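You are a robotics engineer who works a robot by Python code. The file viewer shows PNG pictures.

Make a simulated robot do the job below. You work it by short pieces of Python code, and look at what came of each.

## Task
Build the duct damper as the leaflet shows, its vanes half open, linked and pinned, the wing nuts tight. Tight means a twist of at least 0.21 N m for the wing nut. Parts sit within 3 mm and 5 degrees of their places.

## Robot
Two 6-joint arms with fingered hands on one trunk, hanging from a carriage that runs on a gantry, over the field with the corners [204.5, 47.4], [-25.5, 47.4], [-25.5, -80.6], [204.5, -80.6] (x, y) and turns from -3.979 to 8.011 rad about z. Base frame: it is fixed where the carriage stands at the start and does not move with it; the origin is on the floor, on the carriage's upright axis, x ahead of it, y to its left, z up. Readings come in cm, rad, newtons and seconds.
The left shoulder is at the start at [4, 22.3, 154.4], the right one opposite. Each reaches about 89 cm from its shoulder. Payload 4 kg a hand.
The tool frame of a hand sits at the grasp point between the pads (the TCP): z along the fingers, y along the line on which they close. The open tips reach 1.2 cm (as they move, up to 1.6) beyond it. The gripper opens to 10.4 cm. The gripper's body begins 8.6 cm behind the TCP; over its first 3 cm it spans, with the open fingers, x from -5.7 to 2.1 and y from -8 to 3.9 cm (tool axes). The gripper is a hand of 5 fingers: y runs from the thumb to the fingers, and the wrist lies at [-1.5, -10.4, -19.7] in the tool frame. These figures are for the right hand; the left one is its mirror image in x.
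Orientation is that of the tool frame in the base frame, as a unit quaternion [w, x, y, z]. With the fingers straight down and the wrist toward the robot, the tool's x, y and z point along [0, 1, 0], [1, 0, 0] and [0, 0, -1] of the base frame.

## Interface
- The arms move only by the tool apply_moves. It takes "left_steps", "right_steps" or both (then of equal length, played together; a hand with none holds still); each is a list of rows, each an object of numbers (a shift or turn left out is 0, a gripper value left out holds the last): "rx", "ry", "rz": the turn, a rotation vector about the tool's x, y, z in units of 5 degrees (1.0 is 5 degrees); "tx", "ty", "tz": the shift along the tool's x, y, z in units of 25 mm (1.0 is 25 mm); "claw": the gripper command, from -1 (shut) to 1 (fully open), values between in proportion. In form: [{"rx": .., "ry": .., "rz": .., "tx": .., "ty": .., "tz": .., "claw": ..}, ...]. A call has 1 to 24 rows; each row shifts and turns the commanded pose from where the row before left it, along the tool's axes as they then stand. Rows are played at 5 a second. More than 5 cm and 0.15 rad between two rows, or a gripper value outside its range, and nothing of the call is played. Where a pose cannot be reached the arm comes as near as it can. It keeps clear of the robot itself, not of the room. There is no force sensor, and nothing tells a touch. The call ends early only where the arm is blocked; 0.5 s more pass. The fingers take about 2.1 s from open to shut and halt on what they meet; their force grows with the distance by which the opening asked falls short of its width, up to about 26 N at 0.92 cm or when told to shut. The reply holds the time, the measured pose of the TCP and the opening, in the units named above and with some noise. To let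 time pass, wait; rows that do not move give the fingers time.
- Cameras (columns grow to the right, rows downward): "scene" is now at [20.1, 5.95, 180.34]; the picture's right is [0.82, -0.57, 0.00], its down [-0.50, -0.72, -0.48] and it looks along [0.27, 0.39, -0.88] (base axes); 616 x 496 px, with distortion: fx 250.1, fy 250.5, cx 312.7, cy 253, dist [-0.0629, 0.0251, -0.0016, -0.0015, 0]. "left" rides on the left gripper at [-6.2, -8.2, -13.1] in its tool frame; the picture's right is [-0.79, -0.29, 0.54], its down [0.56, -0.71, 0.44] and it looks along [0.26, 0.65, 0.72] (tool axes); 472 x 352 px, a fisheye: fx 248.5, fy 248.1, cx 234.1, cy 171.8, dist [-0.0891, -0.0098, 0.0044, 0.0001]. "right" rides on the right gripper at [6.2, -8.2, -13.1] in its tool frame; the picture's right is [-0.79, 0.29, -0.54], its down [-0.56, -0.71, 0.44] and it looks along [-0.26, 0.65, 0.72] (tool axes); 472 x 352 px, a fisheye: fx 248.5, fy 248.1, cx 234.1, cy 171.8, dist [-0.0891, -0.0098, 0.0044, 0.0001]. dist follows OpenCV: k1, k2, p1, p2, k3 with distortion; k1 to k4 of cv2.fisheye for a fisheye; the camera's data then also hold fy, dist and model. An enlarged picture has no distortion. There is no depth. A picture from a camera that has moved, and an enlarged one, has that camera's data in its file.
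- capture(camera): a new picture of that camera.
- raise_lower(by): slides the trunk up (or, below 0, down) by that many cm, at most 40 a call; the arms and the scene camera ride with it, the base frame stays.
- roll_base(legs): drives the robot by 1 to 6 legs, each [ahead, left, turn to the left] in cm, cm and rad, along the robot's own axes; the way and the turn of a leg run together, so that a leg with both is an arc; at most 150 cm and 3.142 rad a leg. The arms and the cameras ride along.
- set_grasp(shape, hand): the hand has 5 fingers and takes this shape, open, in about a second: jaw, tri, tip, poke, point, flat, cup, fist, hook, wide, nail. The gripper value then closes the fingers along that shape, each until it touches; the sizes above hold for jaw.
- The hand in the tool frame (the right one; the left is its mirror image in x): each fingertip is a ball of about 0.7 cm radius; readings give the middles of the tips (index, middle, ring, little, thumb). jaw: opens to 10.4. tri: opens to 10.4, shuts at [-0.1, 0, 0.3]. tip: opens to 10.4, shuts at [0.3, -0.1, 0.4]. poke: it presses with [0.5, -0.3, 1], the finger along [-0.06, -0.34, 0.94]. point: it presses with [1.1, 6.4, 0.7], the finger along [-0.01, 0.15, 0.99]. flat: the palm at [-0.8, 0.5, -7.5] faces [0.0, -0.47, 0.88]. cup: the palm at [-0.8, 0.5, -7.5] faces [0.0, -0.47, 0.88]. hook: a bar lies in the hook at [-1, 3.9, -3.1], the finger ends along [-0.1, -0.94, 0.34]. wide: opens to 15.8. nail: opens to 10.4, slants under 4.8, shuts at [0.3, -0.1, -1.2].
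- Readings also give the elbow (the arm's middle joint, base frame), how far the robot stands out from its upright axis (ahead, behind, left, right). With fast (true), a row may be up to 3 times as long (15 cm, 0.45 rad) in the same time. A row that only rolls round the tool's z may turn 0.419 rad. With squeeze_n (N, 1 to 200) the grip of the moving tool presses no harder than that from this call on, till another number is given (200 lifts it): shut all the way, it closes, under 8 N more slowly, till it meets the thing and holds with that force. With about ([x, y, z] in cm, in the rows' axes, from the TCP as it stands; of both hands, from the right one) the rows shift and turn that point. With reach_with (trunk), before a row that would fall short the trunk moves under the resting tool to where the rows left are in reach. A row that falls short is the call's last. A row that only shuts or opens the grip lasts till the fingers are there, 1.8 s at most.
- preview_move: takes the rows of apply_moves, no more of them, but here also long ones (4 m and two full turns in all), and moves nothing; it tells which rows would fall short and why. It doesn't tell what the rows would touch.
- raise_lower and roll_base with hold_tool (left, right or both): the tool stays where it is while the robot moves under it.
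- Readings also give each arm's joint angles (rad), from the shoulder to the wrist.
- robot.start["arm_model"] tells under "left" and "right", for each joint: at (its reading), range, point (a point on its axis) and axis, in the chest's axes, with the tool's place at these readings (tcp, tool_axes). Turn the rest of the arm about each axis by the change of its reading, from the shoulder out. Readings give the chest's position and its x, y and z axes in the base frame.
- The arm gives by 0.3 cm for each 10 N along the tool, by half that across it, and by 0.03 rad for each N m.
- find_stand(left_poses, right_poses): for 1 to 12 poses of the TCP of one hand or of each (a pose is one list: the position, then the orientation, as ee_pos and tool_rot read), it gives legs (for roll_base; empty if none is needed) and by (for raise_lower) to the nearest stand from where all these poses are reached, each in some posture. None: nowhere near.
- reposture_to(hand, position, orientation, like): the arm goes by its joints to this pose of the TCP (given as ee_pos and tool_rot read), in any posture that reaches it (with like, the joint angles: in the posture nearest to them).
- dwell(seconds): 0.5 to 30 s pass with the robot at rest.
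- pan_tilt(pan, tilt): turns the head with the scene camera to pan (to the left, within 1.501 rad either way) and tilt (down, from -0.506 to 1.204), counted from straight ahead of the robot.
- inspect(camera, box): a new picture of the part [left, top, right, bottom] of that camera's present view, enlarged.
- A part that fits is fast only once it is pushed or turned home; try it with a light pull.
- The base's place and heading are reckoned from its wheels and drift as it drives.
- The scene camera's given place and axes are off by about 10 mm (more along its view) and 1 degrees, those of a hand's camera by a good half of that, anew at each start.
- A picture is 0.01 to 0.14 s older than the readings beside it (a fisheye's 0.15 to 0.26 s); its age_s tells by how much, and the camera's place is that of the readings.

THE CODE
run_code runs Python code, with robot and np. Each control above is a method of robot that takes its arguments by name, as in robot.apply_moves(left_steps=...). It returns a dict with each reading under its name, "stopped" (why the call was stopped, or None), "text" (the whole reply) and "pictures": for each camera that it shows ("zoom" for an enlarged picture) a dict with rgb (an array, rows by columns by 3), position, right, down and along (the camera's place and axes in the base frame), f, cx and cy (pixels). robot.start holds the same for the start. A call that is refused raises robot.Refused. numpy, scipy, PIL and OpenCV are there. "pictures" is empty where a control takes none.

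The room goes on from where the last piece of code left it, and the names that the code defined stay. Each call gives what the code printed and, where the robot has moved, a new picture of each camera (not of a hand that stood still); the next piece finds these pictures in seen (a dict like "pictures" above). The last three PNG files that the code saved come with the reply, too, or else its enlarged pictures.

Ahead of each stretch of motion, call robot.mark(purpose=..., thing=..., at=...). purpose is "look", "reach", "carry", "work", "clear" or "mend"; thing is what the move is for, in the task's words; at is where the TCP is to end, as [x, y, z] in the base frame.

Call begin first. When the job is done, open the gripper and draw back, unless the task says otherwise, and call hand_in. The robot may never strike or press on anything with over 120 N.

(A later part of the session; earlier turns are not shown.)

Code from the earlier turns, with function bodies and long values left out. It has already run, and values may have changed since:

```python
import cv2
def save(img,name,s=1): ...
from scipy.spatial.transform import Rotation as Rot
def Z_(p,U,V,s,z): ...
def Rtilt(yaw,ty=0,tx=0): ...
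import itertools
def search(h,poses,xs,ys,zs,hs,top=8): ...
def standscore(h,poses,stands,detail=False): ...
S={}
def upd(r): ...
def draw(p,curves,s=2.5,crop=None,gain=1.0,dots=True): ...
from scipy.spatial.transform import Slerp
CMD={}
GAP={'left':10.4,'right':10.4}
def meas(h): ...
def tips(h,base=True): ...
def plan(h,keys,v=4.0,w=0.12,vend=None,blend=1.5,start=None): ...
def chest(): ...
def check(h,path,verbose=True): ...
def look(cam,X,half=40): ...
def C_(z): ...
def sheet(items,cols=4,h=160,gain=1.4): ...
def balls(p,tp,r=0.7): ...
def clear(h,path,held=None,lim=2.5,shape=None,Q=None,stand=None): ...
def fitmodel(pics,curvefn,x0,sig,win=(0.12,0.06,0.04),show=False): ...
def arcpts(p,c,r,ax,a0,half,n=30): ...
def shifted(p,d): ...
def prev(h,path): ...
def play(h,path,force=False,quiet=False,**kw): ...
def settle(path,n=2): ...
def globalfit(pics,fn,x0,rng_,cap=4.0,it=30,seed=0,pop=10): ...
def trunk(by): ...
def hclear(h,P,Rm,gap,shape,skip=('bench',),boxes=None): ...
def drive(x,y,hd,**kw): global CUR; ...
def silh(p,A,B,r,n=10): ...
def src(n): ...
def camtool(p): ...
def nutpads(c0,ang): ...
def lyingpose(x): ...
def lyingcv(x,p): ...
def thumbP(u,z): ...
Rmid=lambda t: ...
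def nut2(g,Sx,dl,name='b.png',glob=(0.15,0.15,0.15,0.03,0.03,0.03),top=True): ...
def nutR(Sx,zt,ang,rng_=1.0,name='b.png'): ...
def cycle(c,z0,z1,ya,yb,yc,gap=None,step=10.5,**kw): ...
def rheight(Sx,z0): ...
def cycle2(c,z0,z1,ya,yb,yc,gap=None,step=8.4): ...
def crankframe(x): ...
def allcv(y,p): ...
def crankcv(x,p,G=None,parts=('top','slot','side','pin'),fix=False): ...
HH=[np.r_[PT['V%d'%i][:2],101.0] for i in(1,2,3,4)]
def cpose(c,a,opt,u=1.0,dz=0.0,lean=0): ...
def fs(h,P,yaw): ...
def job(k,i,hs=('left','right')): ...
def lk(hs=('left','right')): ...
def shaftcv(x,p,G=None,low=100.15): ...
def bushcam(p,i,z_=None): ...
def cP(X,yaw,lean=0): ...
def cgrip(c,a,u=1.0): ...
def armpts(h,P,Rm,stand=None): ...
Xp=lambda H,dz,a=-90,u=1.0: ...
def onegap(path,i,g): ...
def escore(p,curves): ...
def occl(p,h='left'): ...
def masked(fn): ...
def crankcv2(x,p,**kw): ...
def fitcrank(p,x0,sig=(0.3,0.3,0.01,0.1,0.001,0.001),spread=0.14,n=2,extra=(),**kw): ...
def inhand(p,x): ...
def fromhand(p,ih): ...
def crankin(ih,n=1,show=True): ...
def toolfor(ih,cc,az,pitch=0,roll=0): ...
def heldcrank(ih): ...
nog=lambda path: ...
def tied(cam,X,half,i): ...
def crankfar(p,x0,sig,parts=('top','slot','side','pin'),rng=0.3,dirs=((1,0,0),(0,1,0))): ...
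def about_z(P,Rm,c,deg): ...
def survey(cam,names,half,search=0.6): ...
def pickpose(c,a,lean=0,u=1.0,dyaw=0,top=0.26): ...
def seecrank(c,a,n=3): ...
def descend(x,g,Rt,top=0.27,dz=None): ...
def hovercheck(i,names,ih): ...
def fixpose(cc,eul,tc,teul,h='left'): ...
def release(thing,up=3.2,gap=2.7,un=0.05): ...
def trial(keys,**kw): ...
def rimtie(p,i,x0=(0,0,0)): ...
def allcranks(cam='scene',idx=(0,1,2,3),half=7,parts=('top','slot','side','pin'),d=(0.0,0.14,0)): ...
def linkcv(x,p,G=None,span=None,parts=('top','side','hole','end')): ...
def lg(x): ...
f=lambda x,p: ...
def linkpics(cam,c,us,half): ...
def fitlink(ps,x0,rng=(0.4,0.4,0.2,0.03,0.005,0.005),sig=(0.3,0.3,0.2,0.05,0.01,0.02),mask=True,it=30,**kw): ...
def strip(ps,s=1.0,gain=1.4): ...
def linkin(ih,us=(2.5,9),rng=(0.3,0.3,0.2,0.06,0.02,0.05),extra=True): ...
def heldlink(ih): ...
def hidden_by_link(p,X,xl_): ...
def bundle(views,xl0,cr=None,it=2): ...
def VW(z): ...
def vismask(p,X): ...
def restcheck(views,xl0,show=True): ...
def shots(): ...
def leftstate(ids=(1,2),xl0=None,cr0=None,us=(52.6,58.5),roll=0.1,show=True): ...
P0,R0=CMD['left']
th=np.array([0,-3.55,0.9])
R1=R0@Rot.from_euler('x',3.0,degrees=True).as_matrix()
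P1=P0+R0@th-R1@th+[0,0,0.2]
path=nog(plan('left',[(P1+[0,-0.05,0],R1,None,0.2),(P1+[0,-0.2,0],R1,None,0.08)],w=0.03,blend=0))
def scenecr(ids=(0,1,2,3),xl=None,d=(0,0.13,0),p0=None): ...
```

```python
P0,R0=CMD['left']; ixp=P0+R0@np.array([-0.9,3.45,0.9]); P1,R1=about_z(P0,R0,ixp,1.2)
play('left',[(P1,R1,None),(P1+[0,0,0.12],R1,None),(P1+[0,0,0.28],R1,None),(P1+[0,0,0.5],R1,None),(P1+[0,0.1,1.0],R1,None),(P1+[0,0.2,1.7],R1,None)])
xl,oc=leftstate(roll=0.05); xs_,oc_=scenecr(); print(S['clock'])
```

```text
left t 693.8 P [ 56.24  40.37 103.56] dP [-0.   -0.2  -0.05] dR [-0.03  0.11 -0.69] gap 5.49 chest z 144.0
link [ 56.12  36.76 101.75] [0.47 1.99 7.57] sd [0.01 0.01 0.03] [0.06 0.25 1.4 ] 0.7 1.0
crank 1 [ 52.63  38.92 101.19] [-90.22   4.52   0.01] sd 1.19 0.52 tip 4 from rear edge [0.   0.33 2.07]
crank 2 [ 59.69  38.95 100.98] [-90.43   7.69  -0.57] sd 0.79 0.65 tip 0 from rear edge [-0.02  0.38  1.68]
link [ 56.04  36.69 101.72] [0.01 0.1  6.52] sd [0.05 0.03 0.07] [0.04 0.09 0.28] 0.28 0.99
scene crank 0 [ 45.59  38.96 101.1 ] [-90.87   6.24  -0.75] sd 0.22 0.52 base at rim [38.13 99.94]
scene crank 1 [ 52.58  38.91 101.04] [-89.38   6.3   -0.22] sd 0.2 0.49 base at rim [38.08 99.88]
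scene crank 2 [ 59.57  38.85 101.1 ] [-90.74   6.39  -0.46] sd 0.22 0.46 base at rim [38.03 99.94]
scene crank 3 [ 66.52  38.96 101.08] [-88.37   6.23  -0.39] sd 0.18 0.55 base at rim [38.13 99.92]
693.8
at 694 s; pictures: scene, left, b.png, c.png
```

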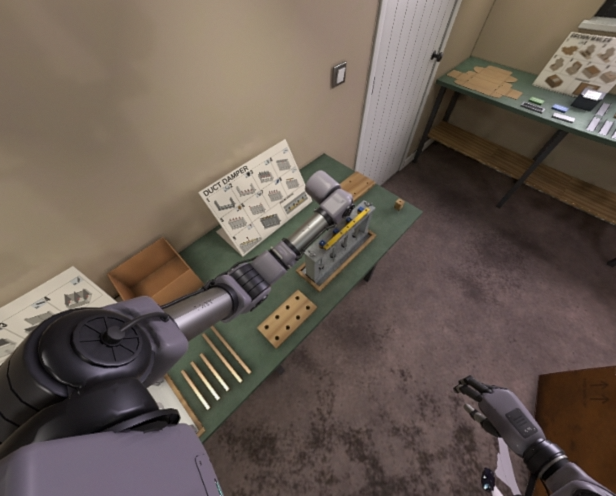

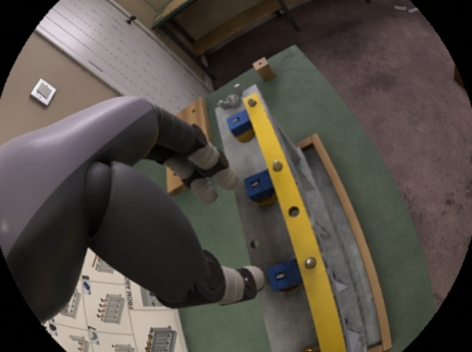

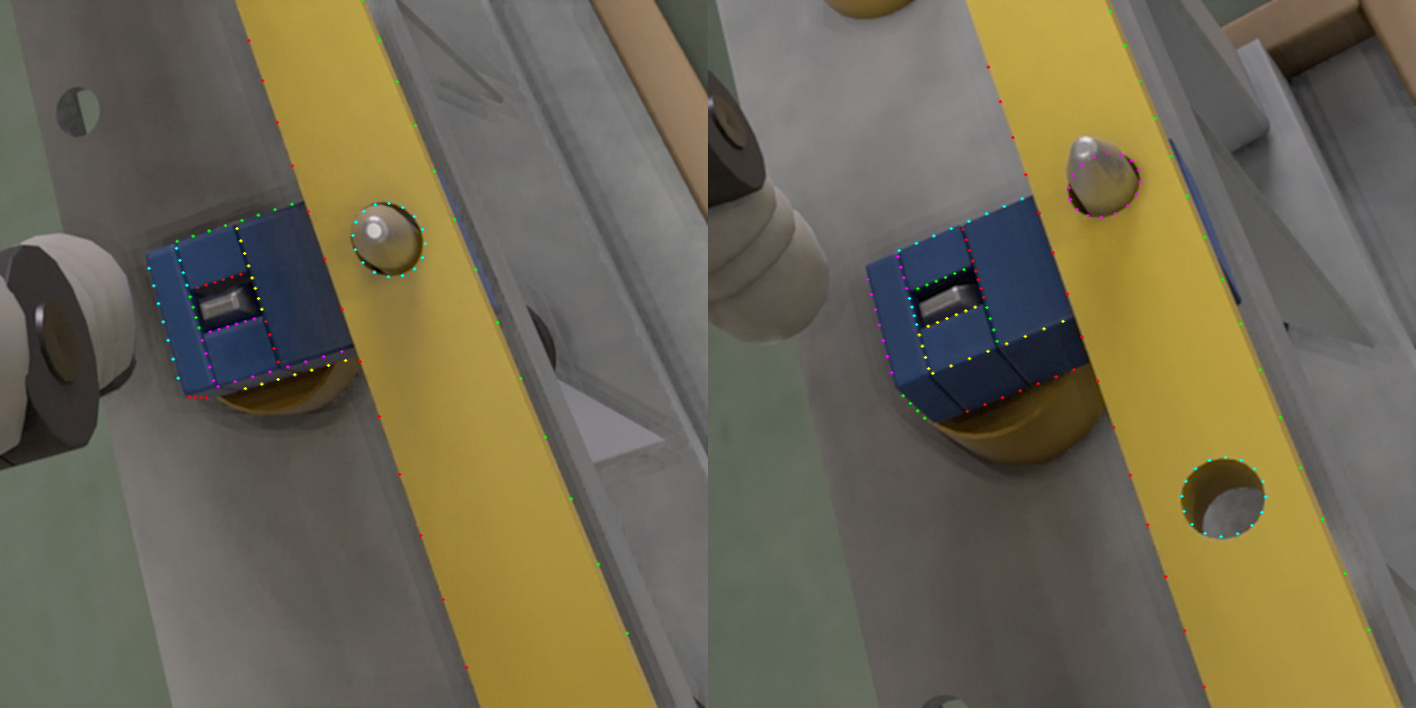

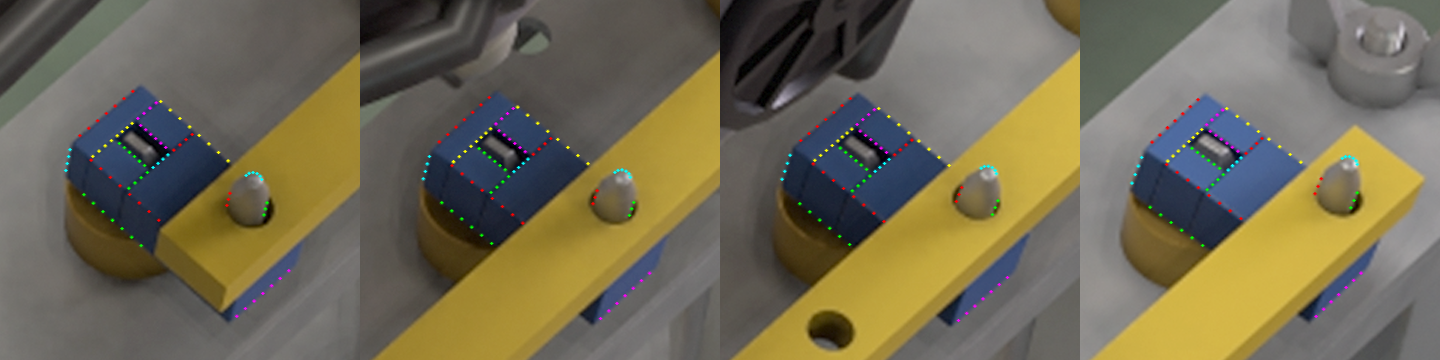

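```python
HP=np.array([78.5,48.2,82.8]); TP=np.array([56.07,36.9,102.7])
def pinposes(h,lam,psi,dy=0):
    s=1 if h=='left' else -1; y0=180 if h=='left' else 0
    Rp=Rtilt(y0+dy,s*lam,0); Rq=Rtilt(y0+psi,s*(lam-83),0)
    return [(HP,Rp),(HP+[0,0,5],Rp),(TP,Rq),(TP+[0,0,4.5],Rq)]
for h in ('left','right'):
    for lam in (0,25,45):
        best=[]
        for psi in (-40,-20,0,20,40):
            st=list(itertools.product(range(-10,111,8),range(-32,17,8),(126,134,142,150),(-30,0,30,60,90,120)))
            mg=standscore(h,pinposes(h,lam,psi),st); i=mg.min(1).argmax(); best.append((round(float(mg[i].min()),2),psi,st[i]))
        print(h,lam,sorted(best)[::-1])
```

```text
left 0 [(0.36, 20, (102, -8, 150, 60)), (0.33, 40, (110, -8, 150, 60)), (0.3, 0, (94, -16, 142, 60)), (0.2, -20, (70, -8, 150, 30)), (0.14, -40, (110, -8, 150, 60))]
left 25 [(0.15, 40, (102, 0, 150, 60)), (0.07, 20, (94, 8, 150, 60)), (0.03, 0, (94, 0, 150, 60)), (-0.84, -20, (70, 0, 150, 30)), (-2.08, -40, (62, -8, 142, 30))]
left 45 [(-0.68, 20, (94, 8, 150, 60)), (-1.03, 40, (30, 16, 134, -30)), (-2.15, 0, (86, 8, 150, 60)), (-3.79, -20, (78, 0, 142, 60)), (-3.79, -40, (78, 0, 142, 60))]
right 0 [(0.38, 40, (38, -16, 142, 120)), (0.31, 20, (22, 8, 150, 90)), (0.3, 0, (22, 8, 150, 90)), (0.29, -20, (14, 16, 150, 90)), (0.24, -40, (14, 8, 150, 120))]
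right 25 [(0.18, 40, (38, -8, 142, 120)), (0.14, 20, (22, 8, 142, 90)), (0.14, -20, (30, -8, 134, 120)), (0.07, 0, (30, 0, 142, 120)), (0.06, -40, (14, 0, 126, 90))]
right 45 [(-1.34, -20, (22, 8, 142, 120)), (-1.5, 20, (22, 16, 142, 90)), (-1.61, -40, (22, 16, 150, 120)), (-2.33, 40, (30, 16, 150, 90)), (-2.43, 0, (30, 0, 142, 120))]
at 694 s; pictures: none, as the robot has not moved
```

```python
for psi in (-25,-12,0,12):
    pp=pinposes('left',0,psi); Rq=pp[2][1]; Rp=pp[0][1]; sl=Slerp([0,1],Rot.from_matrix([Rp,Rq]))
    poses=pp+[(np.array([78,44,100.]),sl(0.25).as_matrix()),(np.array([69,39,108.]),sl(0.65).as_matrix())]
    print(psi); search('left',poses,range(54,103,6),range(-26,9,4),(138,142,146,150,154),(15,30,45,60,75),top=4)
```

```text
-25
(102, -10, 146, 75) 0.14 [0.1 0.2 0.4 0.3 0.1 0.4]
(102, -6, 150, 75) 0.12 [0.1 0.2 0.5 0.3 0.1 0.4]
(90, -10, 146, 60) 0.12 [0.2 0.2 0.2 0.1 0.1 0.3]
(96, -10, 150, 60) 0.11 [0.2 0.3 0.3 0.2 0.3 0.1]
-12
(96, -14, 146, 60) 0.2 [0.2 0.3 0.3 0.2 0.3 0.3]
(96, -10, 150, 60) 0.2 [0.2 0.3 0.4 0.2 0.3 0.2]
(84, -10, 150, 45) 0.18 [0.3 0.3 0.3 0.2 0.2 0.2]
(90, -14, 142, 60) 0.16 [0.2 0.2 0.3 0.2 0.2 0.3]
0
(96, -10, 146, 60) 0.24 [0.3 0.3 0.3 0.2 0.2 0.3]
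(96, -14, 146, 60) 0.23 [0.2 0.3 0.4 0.3 0.3 0.3]
(96, -10, 150, 60) 0.21 [0.2 0.3 0.4 0.3 0.2 0.2]
(96, -6, 150, 60) 0.18 [0.3 0.3 0.4 0.3 0.2 0.2]
12
(96, -14, 146, 60) 0.23 [0.2 0.3 0.4 0.3 0.2 0.4]
(96, -10, 146, 60) 0.22 [0.3 0.3 0.4 0.4 0.2 0.3]
(96, -10, 150, 60) 0.21 [0.2 0.3 0.5 0.4 0.2 0.3]
(102, -14, 146, 60) 0.17 [0.3 0.4 0.5 0.4 0.2 0.2]
at 694 s; pictures: none, as the robot has not moved
```

```python
robot.mark(purpose='reach',thing='red pin',at=[78.5,48.2,82.0])
trunk(3); r=drive(96,-11,60); print(meas('left')[0],meas('right')[0])
o2=survey('scene','V1 UMB',8,0.9)
p=C_(look('scene',np.array([78.5,46.5,82.6]),8)); save(p['rgb'],'/tmp/a.png',1.6)
p=C_(look('left',np.array([78.5,46.5,82.6]),24)); save(p['rgb'],'/tmp/b.png',1.6)
```

```text
None chest [-12.57   5.1  146.7 ] [array([-0.03, -0.11, -0.09]), array([0.13, 0.09, 0.24])]
None [96.49, -12.89, 1.027] [ 96.59 -12.87 146.83]
[ 88.05  64.03 106.61] [133.3   23.46 107.2 ]
scene V1 [-0.51 -0.24] 0.036 0.65
scene UMB [ 0.09 -0.01] 0.005 1.0
at 701 s; pictures: scene, right, left, a.png, b.png
```

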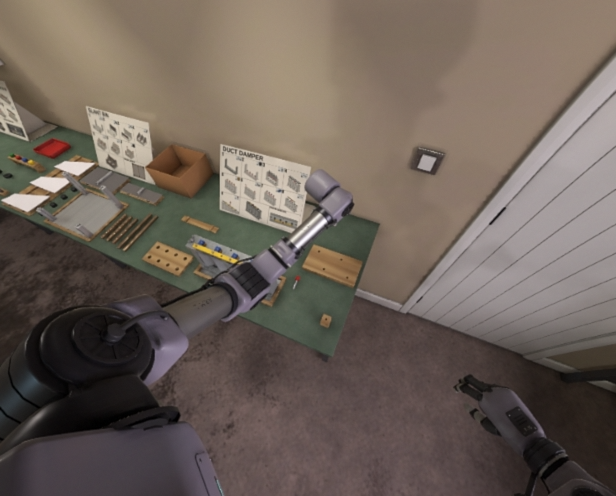

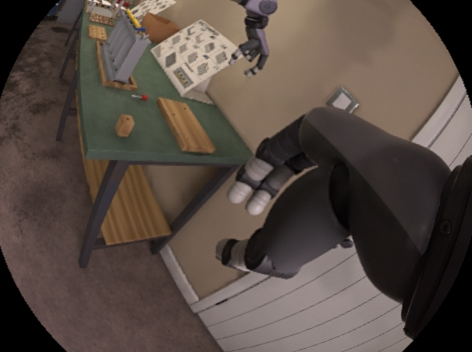

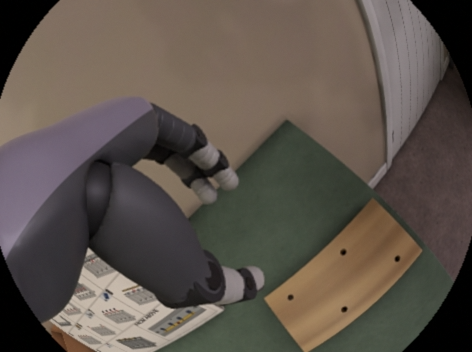

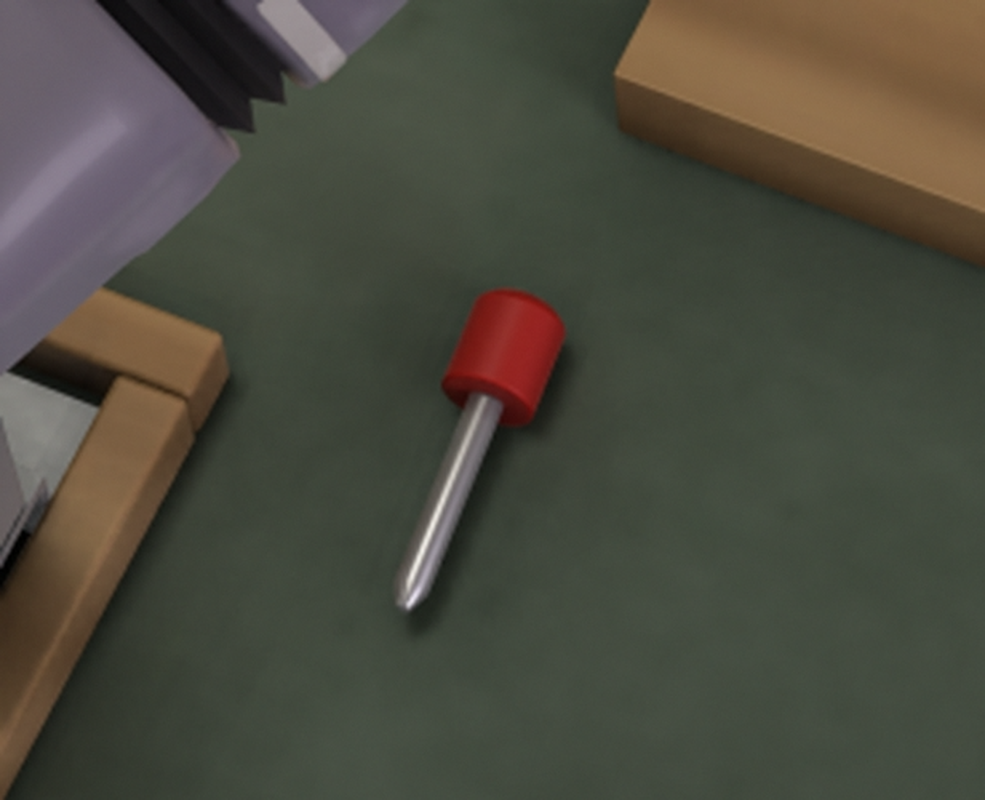

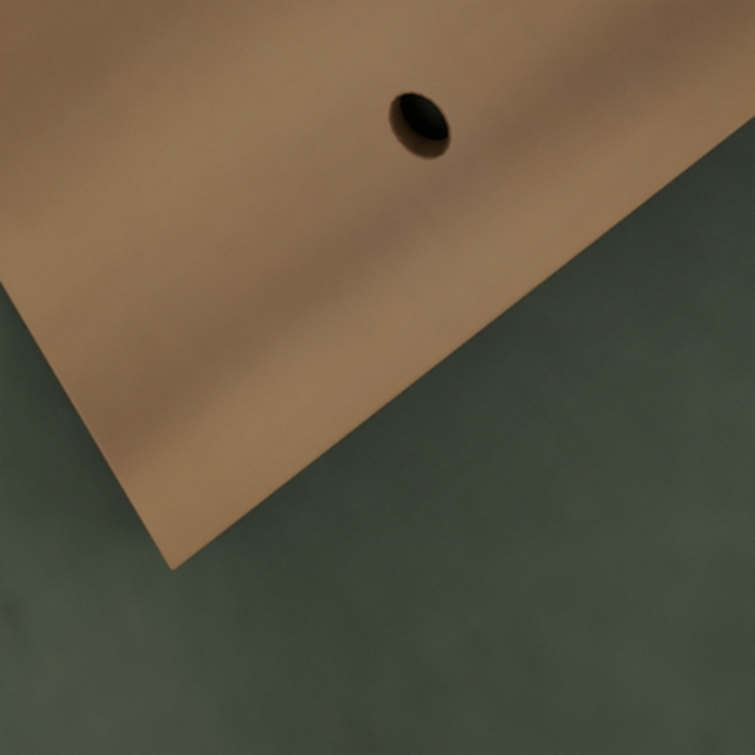

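```python
o2=survey('scene','W11 W14 W21 W24',8,0.9)
PG=dict(rh=0.8,lh=1.7,rs=0.3,ls=3.9,lt=0.5,rt=0.08)
def pinax(x): return np.array([np.cos(x[4])*np.cos(x[3]),np.cos(x[4])*np.sin(x[3]),-np.sin(x[4])])
def pincv0(c,d,p,G=None,parts=('head','shank')):
    G=G or PG; o=[]; ch=0.1
    if '_pv' not in p: p['_pv']=(p['position']-c)@d/np.linalg.norm(p['position']-c)
    s=p['_pv']; hid=max(0.08,(G['rh']*(-s)/np.sqrt(1-s*s)+0.1) if s<0 else 0.08)
    if 'head' in parts:
        o+=silh(p,c-d*(G['lh']-0.2),c-d*0.2,G['rh'],6)
        for t,sg in ((0,1),(-G['lh'],-1)):
            if s*sg>0.15: o.append((arcpts(p,c+d*t,G['rh']-0.05,d,180,60,10),0))
            else: o.append((arcpts(p,c+d*(t-sg*0.03),G['rh']-0.03,d,0,60,10),0))
    if 'shank' in parts:
        if hid<G['ls']-G['lt']-0.3: o+=silh(p,c+d*hid,c+d*(G['ls']-G['lt']-0.1),G['rs'],12)
        A=silh(p,c+d*(G['ls']-G['lt']),c+d*(G['ls']-G['lt']+0.01),G['rs'],2); B=silh(p,c+d*G['ls'],c+d*(G['ls']+0.01),G['rt'],2)
        for (a,_),(b,_) in zip(A,B): o.append((np.linspace(a[0]+0.2*(b[0]-a[0]),b[0]-0.1*(b[0]-a[0]),4),0))
        o.append((arcpts(p,c+d*G['ls'],G['rt'],d,180 if s>0 else 0,50,3),0))
    return o
pg=lambda x:dict(rh=x[5],lh=x[6],rs=x[7],ls=x[8],lt=x[9],rt=0.08)
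f=lambda x,p:pincv0(x[:3],pinax(x),p,pg(x))
p1=C_(look('scene',np.array([78.5,46.5,82.6]),7)); p2=C_(look('right',np.array([78.5,46.5,82.6]),13))
c0=Z_(C_(look('scene',np.array([78.5,46.5,82.6]),8)),487,400,1.6,82.7); t0=Z_(C_(look('scene',np.array([78.5,46.5,82.6]),8)),408,610,1.6,82.7); print(c0,t0)
x0=np.r_[c0,np.arctan2(*(t0-c0)[[1,0]]),0.0,0.8,1.7,0.3,np.linalg.norm(t0-c0),0.5]; f(x0,p1); f(x0,p2)
xg,s=globalfit([p1],f,x0,np.array([0.2,0.2,1e-3,0.05,1e-3,0.15,0.3,0.05,0.3,0.2]),it=80,pop=12); print(xg,s)
xp,sd,e=fitmodel([p1],f,xg,[0.2,0.2,1e-3,0.05,1e-3,0.1,0.2,0.05,0.2,0.2],win=(0.08,0.05)); print(np.round(xp,3).tolist(),e)
save(np.hstack([cv2.resize(draw(q,[c for c,_ in f(xp,q)],1.5,gain=1.4),(int(700*q['rgb'].shape[1]/q['rgb'].shape[0]),700)) for q in (p1,p2)]),'/tmp/a.png'); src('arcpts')
```

```text
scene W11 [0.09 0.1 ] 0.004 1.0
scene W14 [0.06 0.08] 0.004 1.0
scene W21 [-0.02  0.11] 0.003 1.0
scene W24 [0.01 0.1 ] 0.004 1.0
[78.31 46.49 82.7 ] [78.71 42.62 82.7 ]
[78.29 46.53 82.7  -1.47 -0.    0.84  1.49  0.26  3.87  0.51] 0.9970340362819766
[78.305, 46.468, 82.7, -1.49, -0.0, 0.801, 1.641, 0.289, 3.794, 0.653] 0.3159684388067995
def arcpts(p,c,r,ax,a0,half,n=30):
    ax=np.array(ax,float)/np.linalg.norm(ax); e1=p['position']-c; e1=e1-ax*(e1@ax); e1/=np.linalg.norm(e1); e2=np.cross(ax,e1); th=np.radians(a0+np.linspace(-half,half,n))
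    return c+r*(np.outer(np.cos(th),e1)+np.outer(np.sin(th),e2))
at 701 s; pictures: a.png
```

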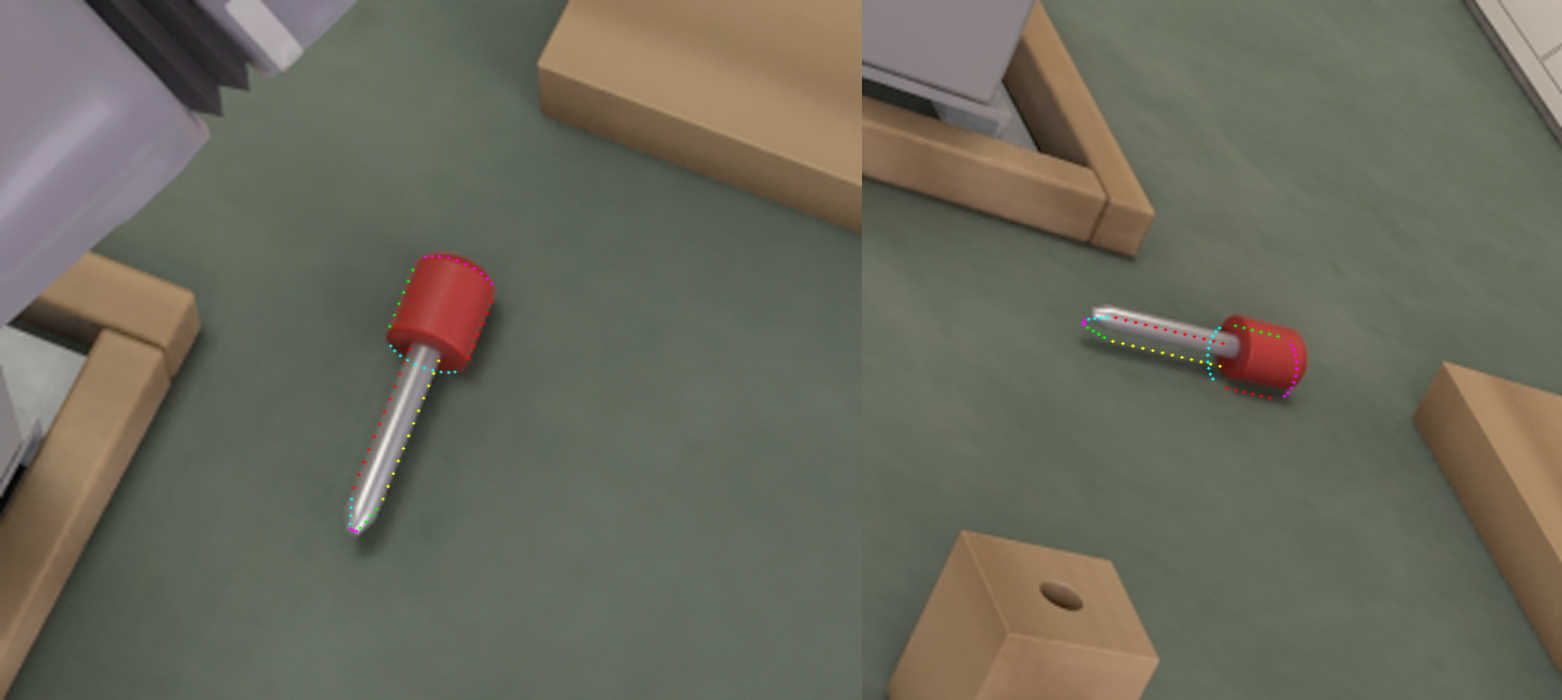

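```python
PG=dict(rh=0.8,lh=1.64,rs=0.29,ls=3.8,lt=0.6,rt=0.08)
d0=pinax(np.r_[0,0,0,xp[3],0]); HC=np.r_[xp[:2]-[0.05,0.05],82.73]-0.82*d0; print(HC,np.degrees(xp[3]))
Rm=Rtilt(np.degrees(xp[3])+270,0,0); P=HC-Rm@np.array([-0.3,-0.1,0.0])
keys=[((86,58,101),Rtilt(115,0,0),None),((81,50.5,92),Rtilt(165,0,0),None),(P+[0.3,0.3,4.5],Rm,None,3),(P+[0,0,2.6],Rm,None,1.5)]
path=onegap(settle(plan('left',keys,v=4,w=0.135),1),0,2.7); check('left',path); clear('left',[(p_,r,10.4 if i<6 else 2.7) for i,(p_,r,_) in enumerate(path)]+[(P,Rm,2.7)],lim=2.5,shape='tip'); print(prev('left',path+[(P-[0,0,0.5],Rm,None)]))
for psi in (0,10):
    Rq=Rtilt(180+psi,-90,0); print(psi,[armpts('left',TP+[0,0.8,dz],Rq)[:3] for dz in (0,4.5)],hclear('left',TP+[0,0.0,0.3],Rq,1.6,'tip'))
```

```text
[78.19 47.24 82.73] -85.3817142445418
rows 18 err 0.01 margins [1.45 0.34 0.8  2.38 0.4  0.81] min|q6| 1.24 max dq [0.05 0.03 0.07 0.1  0.04 0.15] end q [ 0.35  0.17  0.84 -0.38 -1.55  2.19]
clear {'palm-toprail': (2.5, 14), 'palm-postR': (2.0, 16), 'fingers-postR': (2.5, 18), 'fingers-tray': (1.6, 18), 'fingers-bench': (-0.3, 18), 'thumb-bench': (-0.3, 18)}
['every row is in reach']
0 [(np.float64(0.47), 'bench', np.float64(13.3)), (np.float64(0.37), 'linkon', np.float64(15.9))] (0.2, 'thumb-linkon')
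10 [(np.float64(0.56), 'bench', np.float64(11.8)), (np.float64(0.47), 'linkon', np.float64(13.9))] (0.0, 'thumb-cpin3')
at 701 s; pictures: scene
```

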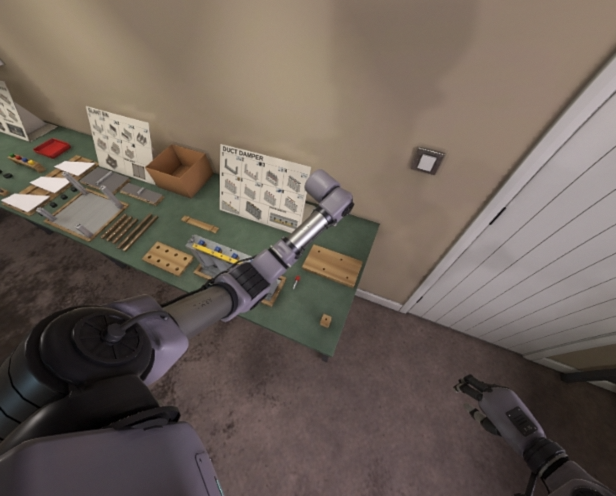

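```python
upd(robot.set_grasp(shape='nail',hand='left')); GAP['left']=10.4; print(S['left_shape'],S['left_finger_gap'],S['left_fingertips'],meas('left')[0]-CMD['left'][0])
play('left',path); print(S['left_fingertips'],tips('left')[[0,4]])
pl=C_(look('left',HC+[0,-0.8,0.8],60)); pr=C_(look('right',HC+[0,0,2],16)); ps_=C_(look('scene',HC+[0,0,1.5],10))
T=tips('left')[[0,4]]
save(draw(pl,balls(pl,T),2,gain=1.4),'/tmp/a.png'); save(np.hstack([cv2.resize(draw(q,[],1.5,gain=1.4),(int(700*q['rgb'].shape[1]/q['rgb'].shape[0]),700)) for q in (ps_,pr)]),'/tmp/b.png')
```

```text
nail 9.86 [[-1.12, 5.7, 0.33], [0.91, -0.4, -4.3], [2.57, -0.69, -5.44], [4.2, -1.06, -6.25], [-0.01, -5.89, 0.13]] [-0.03 -0.17 -0.11]
left t 705.6 P [77.84 46.78 85.12] dP [-0.27 -0.15 -0.21] dR [ 0.    0.   -0.73] gap 2.68 chest z 146.71
[[-0.86, 2.0, -1.21], [1.03, -0.36, -4.81], [2.57, -0.69, -5.44], [4.23, -1.06, -6.1], [0.04, -2.22, -1.26]] [[75.79 47.5  86.33]
 [80.06 46.89 86.38]]
at 706 s; pictures: scene, left, a.png, b.png
```

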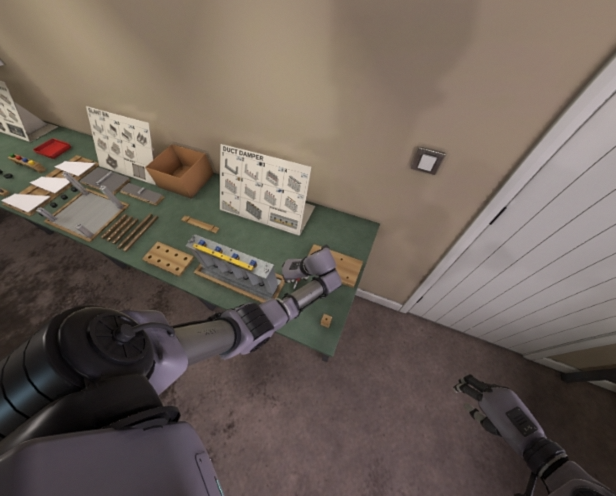

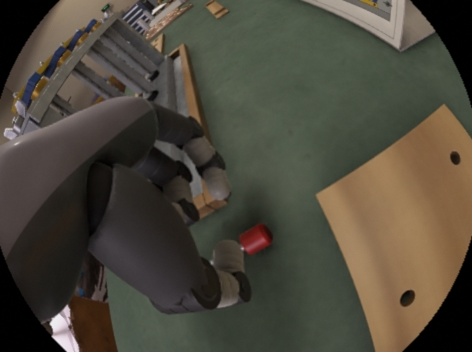

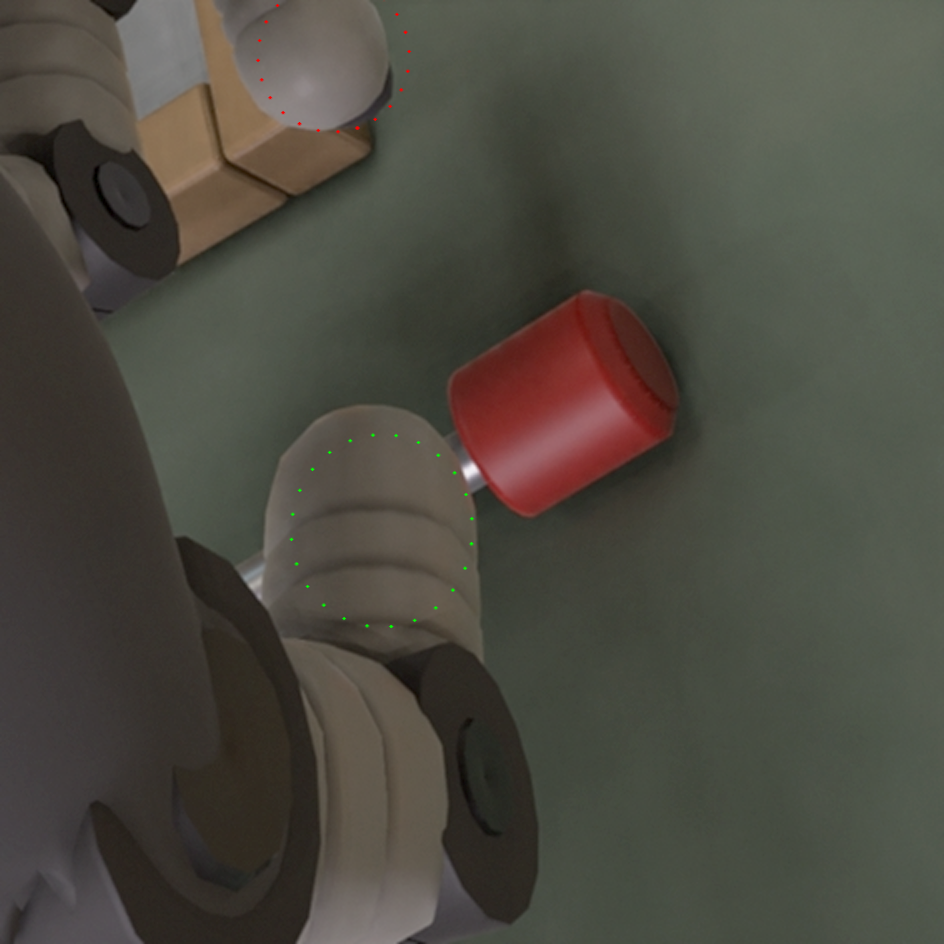

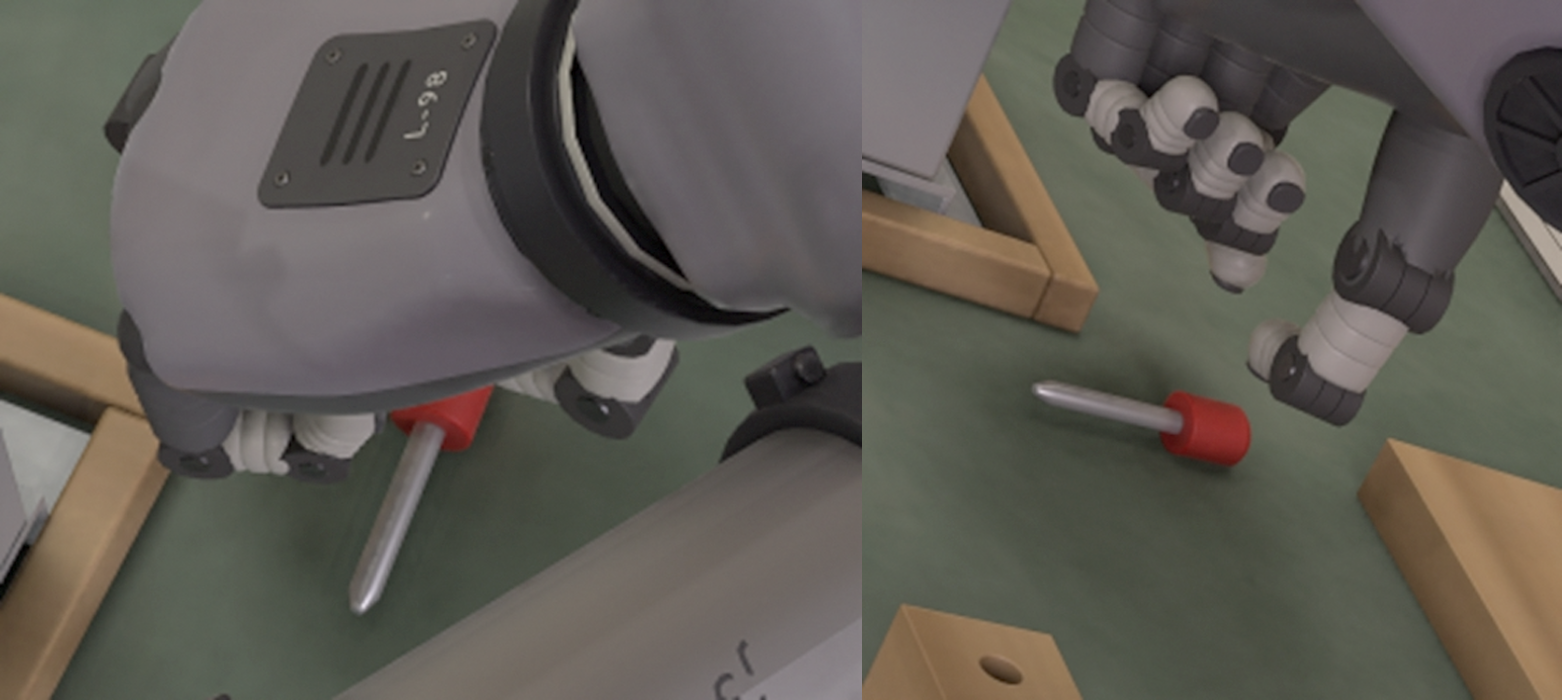

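```python
fh=lambda x,p:pincv0(x[:3],pinax(x),p,dict(PG,rh=x[5],lh=x[6]),parts=('head',))
pl=C_(look('left',HC,30)); x0=np.r_[HC+0.82*d0,xp[3],0,0.8,1.64]; fh(x0,pl)
xg,s=globalfit([pl],fh,x0,np.array([0.5,0.5,1e-3,0.03,1e-3,0.02,0.05]),it=50); xh,sd,e=fitmodel([pl],fh,xg,[0.2,0.2,1e-3,0.02,1e-3,0.02,0.05],win=(0.08,0.05)); print(xh,np.degrees(xh[3]),e,s)
save(draw(pl,[c for c,_ in fh(xh,pl)],1.5,gain=1.4),'/tmp/a.png')
Pt,Rt=camtool(pl); hc=xh[:3]-0.82*pinax(xh); print('head centre',hc,'camtool-cmd',Pt-CMD['left'][0],'in tool',Rt.T@(hc-Pt))
OFF=Pt-CMD['left'][0]; OFF[2]=-0.18
Rm=Rtilt(np.degrees(xp[3])+270+10+0.7,0,0); P=hc-Rm@np.array([-0.33,-0.11,-1.23])-OFF; print(P)
print(hclear('left',P+OFF,Rm,2.7,'tip'),armpts('left',P,Rm)[:3])
```

```text
[78.28 46.27 82.73 -1.49 -0.    0.8   1.56] -85.48773909415429 0.10234565021970536 0.8149337775776969
head centre [78.21 47.09 82.73] camtool-cmd [-0.28 -0.22  0.07] in tool [-0.36 -0.41  2.67]
[78.48 46.96 81.68]
(0.6, 'fingers-tray') (np.float64(0.01), 'block', np.float64(10.1))
at 706 s; pictures: a.png
```

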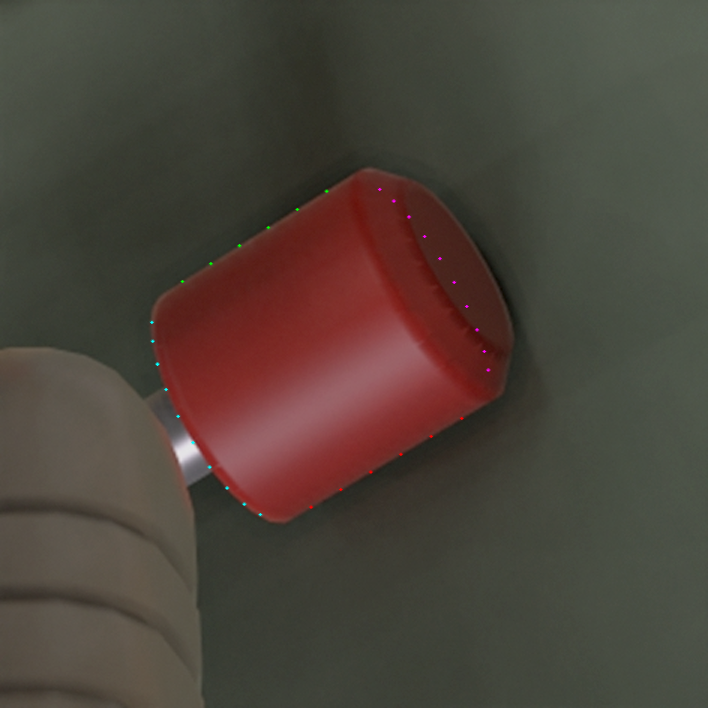

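```python
C0,H0=chest(); st=(C0[0],C0[1],144.6,np.degrees(np.arctan2(H0[1,0],H0[0,0])))
print(armpts('left',P,Rm,st)[:3],[armpts('left',TP+[0,0.8,dz],Rtilt(180+25,-90,0),st)[0] for dz in (0,4.5)])
trunk(-2.1); CMD['left']=(np.r_[CMD['left'][0][:2],CMD['left'][0][2]+(chest()[0][2]-C0[2])+2.1],CMD['left'][1]); print(meas('left')[0]-CMD['left'][0])
path=nog(settle(plan('left',[(P+[0,0,1.1],Rm,None,0.6),(P+[0,0,0.3],Rm,None,0.45)],w=0.08),1)); check('left',path); play('left',path); print(S['left_fingertips'],tips('left')[[0,4]])
def headfit(x0,half=34,rng=(0.4,0.4,1e-3,0.03,1e-3),sig=(0.2,0.2,1e-3,0.02,1e-3)):
    f=lambda x,p:pincv0(x[:3],pinax(x),p,PG,parts=('head',))[:3]
    pl=C_(look('left',x0[:3]-0.8*pinax(x0),half)); f(x0,pl); xg,s=globalfit([pl],f,x0,np.array(rng),it=40); x,sd,e=fitmodel([pl],f,xg,sig,win=(0.08,0.05)); pl['cv']=[c for c,_ in f(x,pl)]; return x,pl
xh,pl=headfit(xh[:5]); Pt,Rt=camtool(pl); hc=xh[:3]-0.82*pinax(xh); print('head centre',hc,'in tool',Rt.T@(hc-Pt),Pt-CMD['left'][0])
save(draw(pl,pl['cv'],1.5,gain=1.4),'/tmp/a.png'); pr=C_(look('right',HC+[0,0,1],11)); save(draw(pr,[],2,gain=1.4),'/tmp/b.png')
```

```text
(np.float64(0.29), 'block', np.float64(10.1)) [np.float64(0.43), np.float64(0.34)]
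None chest [ 96.46 -12.82 144.79] [array([-0.37, -0.11, -0.08]), array([-0.3 ,  0.21,  0.24])]
[-0.37 -0.11 -0.26]
rows 7 err 0.02 margins [1.52 0.34 0.57 2.49 0.44 0.64] min|q6| 1.53 max dq [0.04 0.01 0.06 0.02 0.02 0.06] end q [ 0.47  0.17  0.61 -0.33 -1.53  2.36]
left t 708.0 P [78.17 46.79 81.75] dP [-0.31 -0.17 -0.23] dR [-0.39 -0.13 -0.94] gap 2.68 chest z 144.79
[[-0.86, 2.0, -1.21], [1.03, -0.36, -4.81], [2.57, -0.69, -5.44], [4.23, -1.06, -6.1], [0.04, -2.22, -1.26]] [[76.02 47.13 82.95]
 [80.33 47.31 83.01]]
head centre [78.32 47.18 82.73] in tool [-0.46 -0.31 -0.95] [-0.34 -0.31 -0.19]
at 708 s; pictures: scene, right, left, a.png, b.png
```

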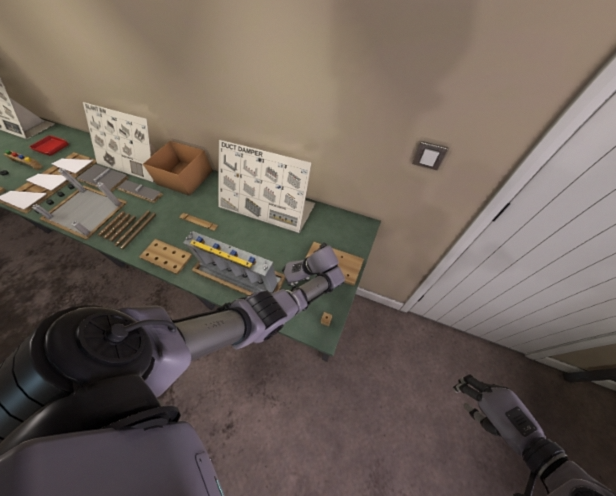

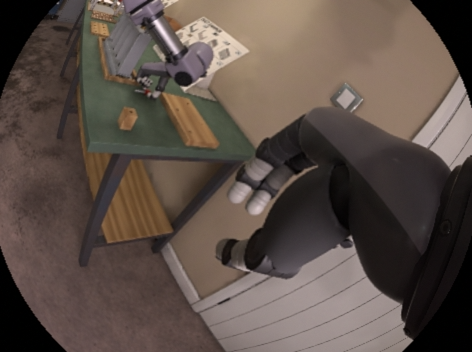

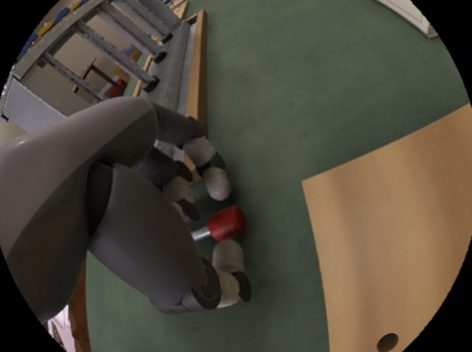

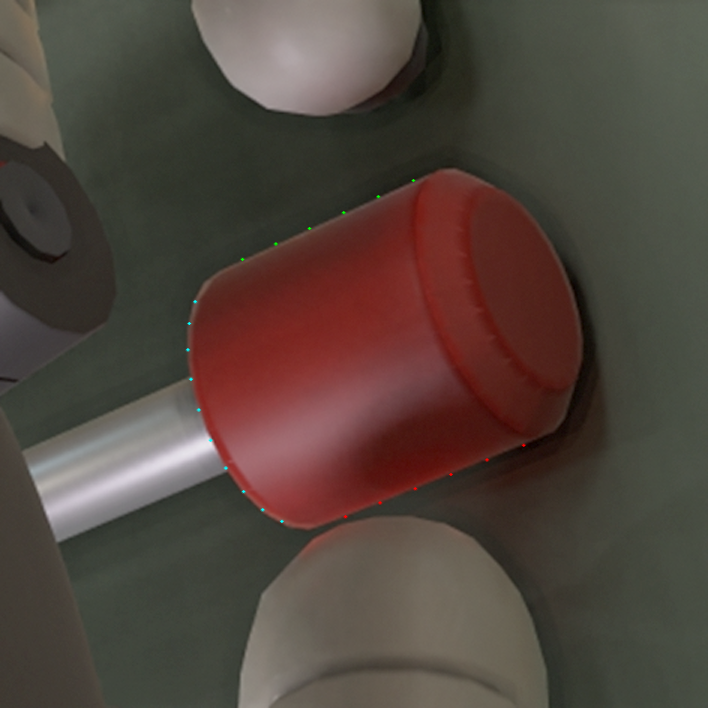

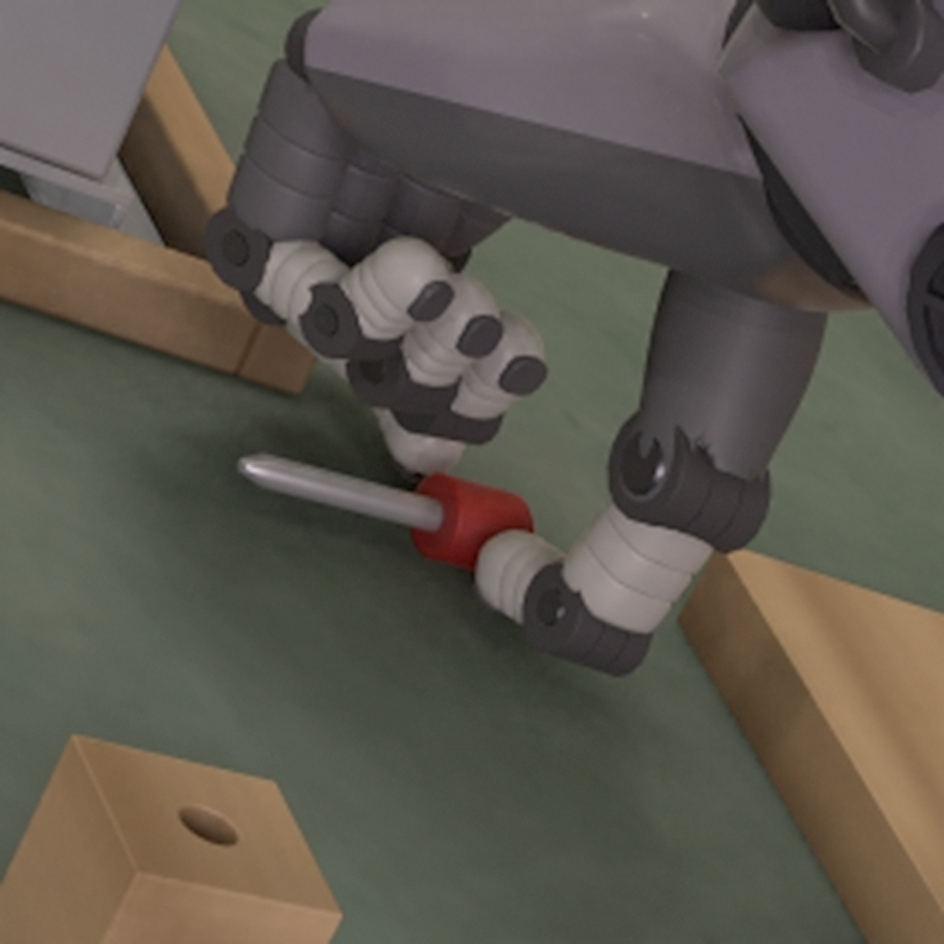

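```python
P0,R0=CMD['left']; P=P0+Rt@np.array([-0.1,-0.18,0])-[0,0,0.35]
play('left',[(P+[0,0,0.12],R0,None),(P,R0,None),(P,R0,None)]); print(S['left_fingertips'],tips('left')[[0,4]])
xh,pl=headfit(xh[:5]); Pt,Rt=camtool(pl); hc=xh[:3]-0.82*pinax(xh); g=Rt.T@(hc-Pt); print('head centre',hc,'in tool',g,Pt-CMD['left'][0])
save(draw(pl,pl['cv'],1.2,gain=1.4),'/tmp/a.png'); pr=C_(look('right',HC+[0,0,0.5],8)); save(draw(pr,[],1.5,gain=1.4),'/tmp/b.png')
```

```text
left t 708.7 P [78.3  47.08 81.52] dP [-0.33 -0.02 -0.11] dR [-0.39 -0.13 -0.94] gap 2.71 chest z 144.8
[[-0.86, 2.0, -1.21], [1.03, -0.36, -4.81], [2.57, -0.69, -5.44], [4.23, -1.06, -6.1], [0.04, -2.22, -1.26]] [[76.15 47.42 82.72]
 [80.46 47.6  82.78]]
head centre [78.34 47.21 82.73] in tool [-0.24  0.04 -1.11] [-0.17 -0.12 -0.  ]
at 709 s; pictures: scene, a.png, b.png
```

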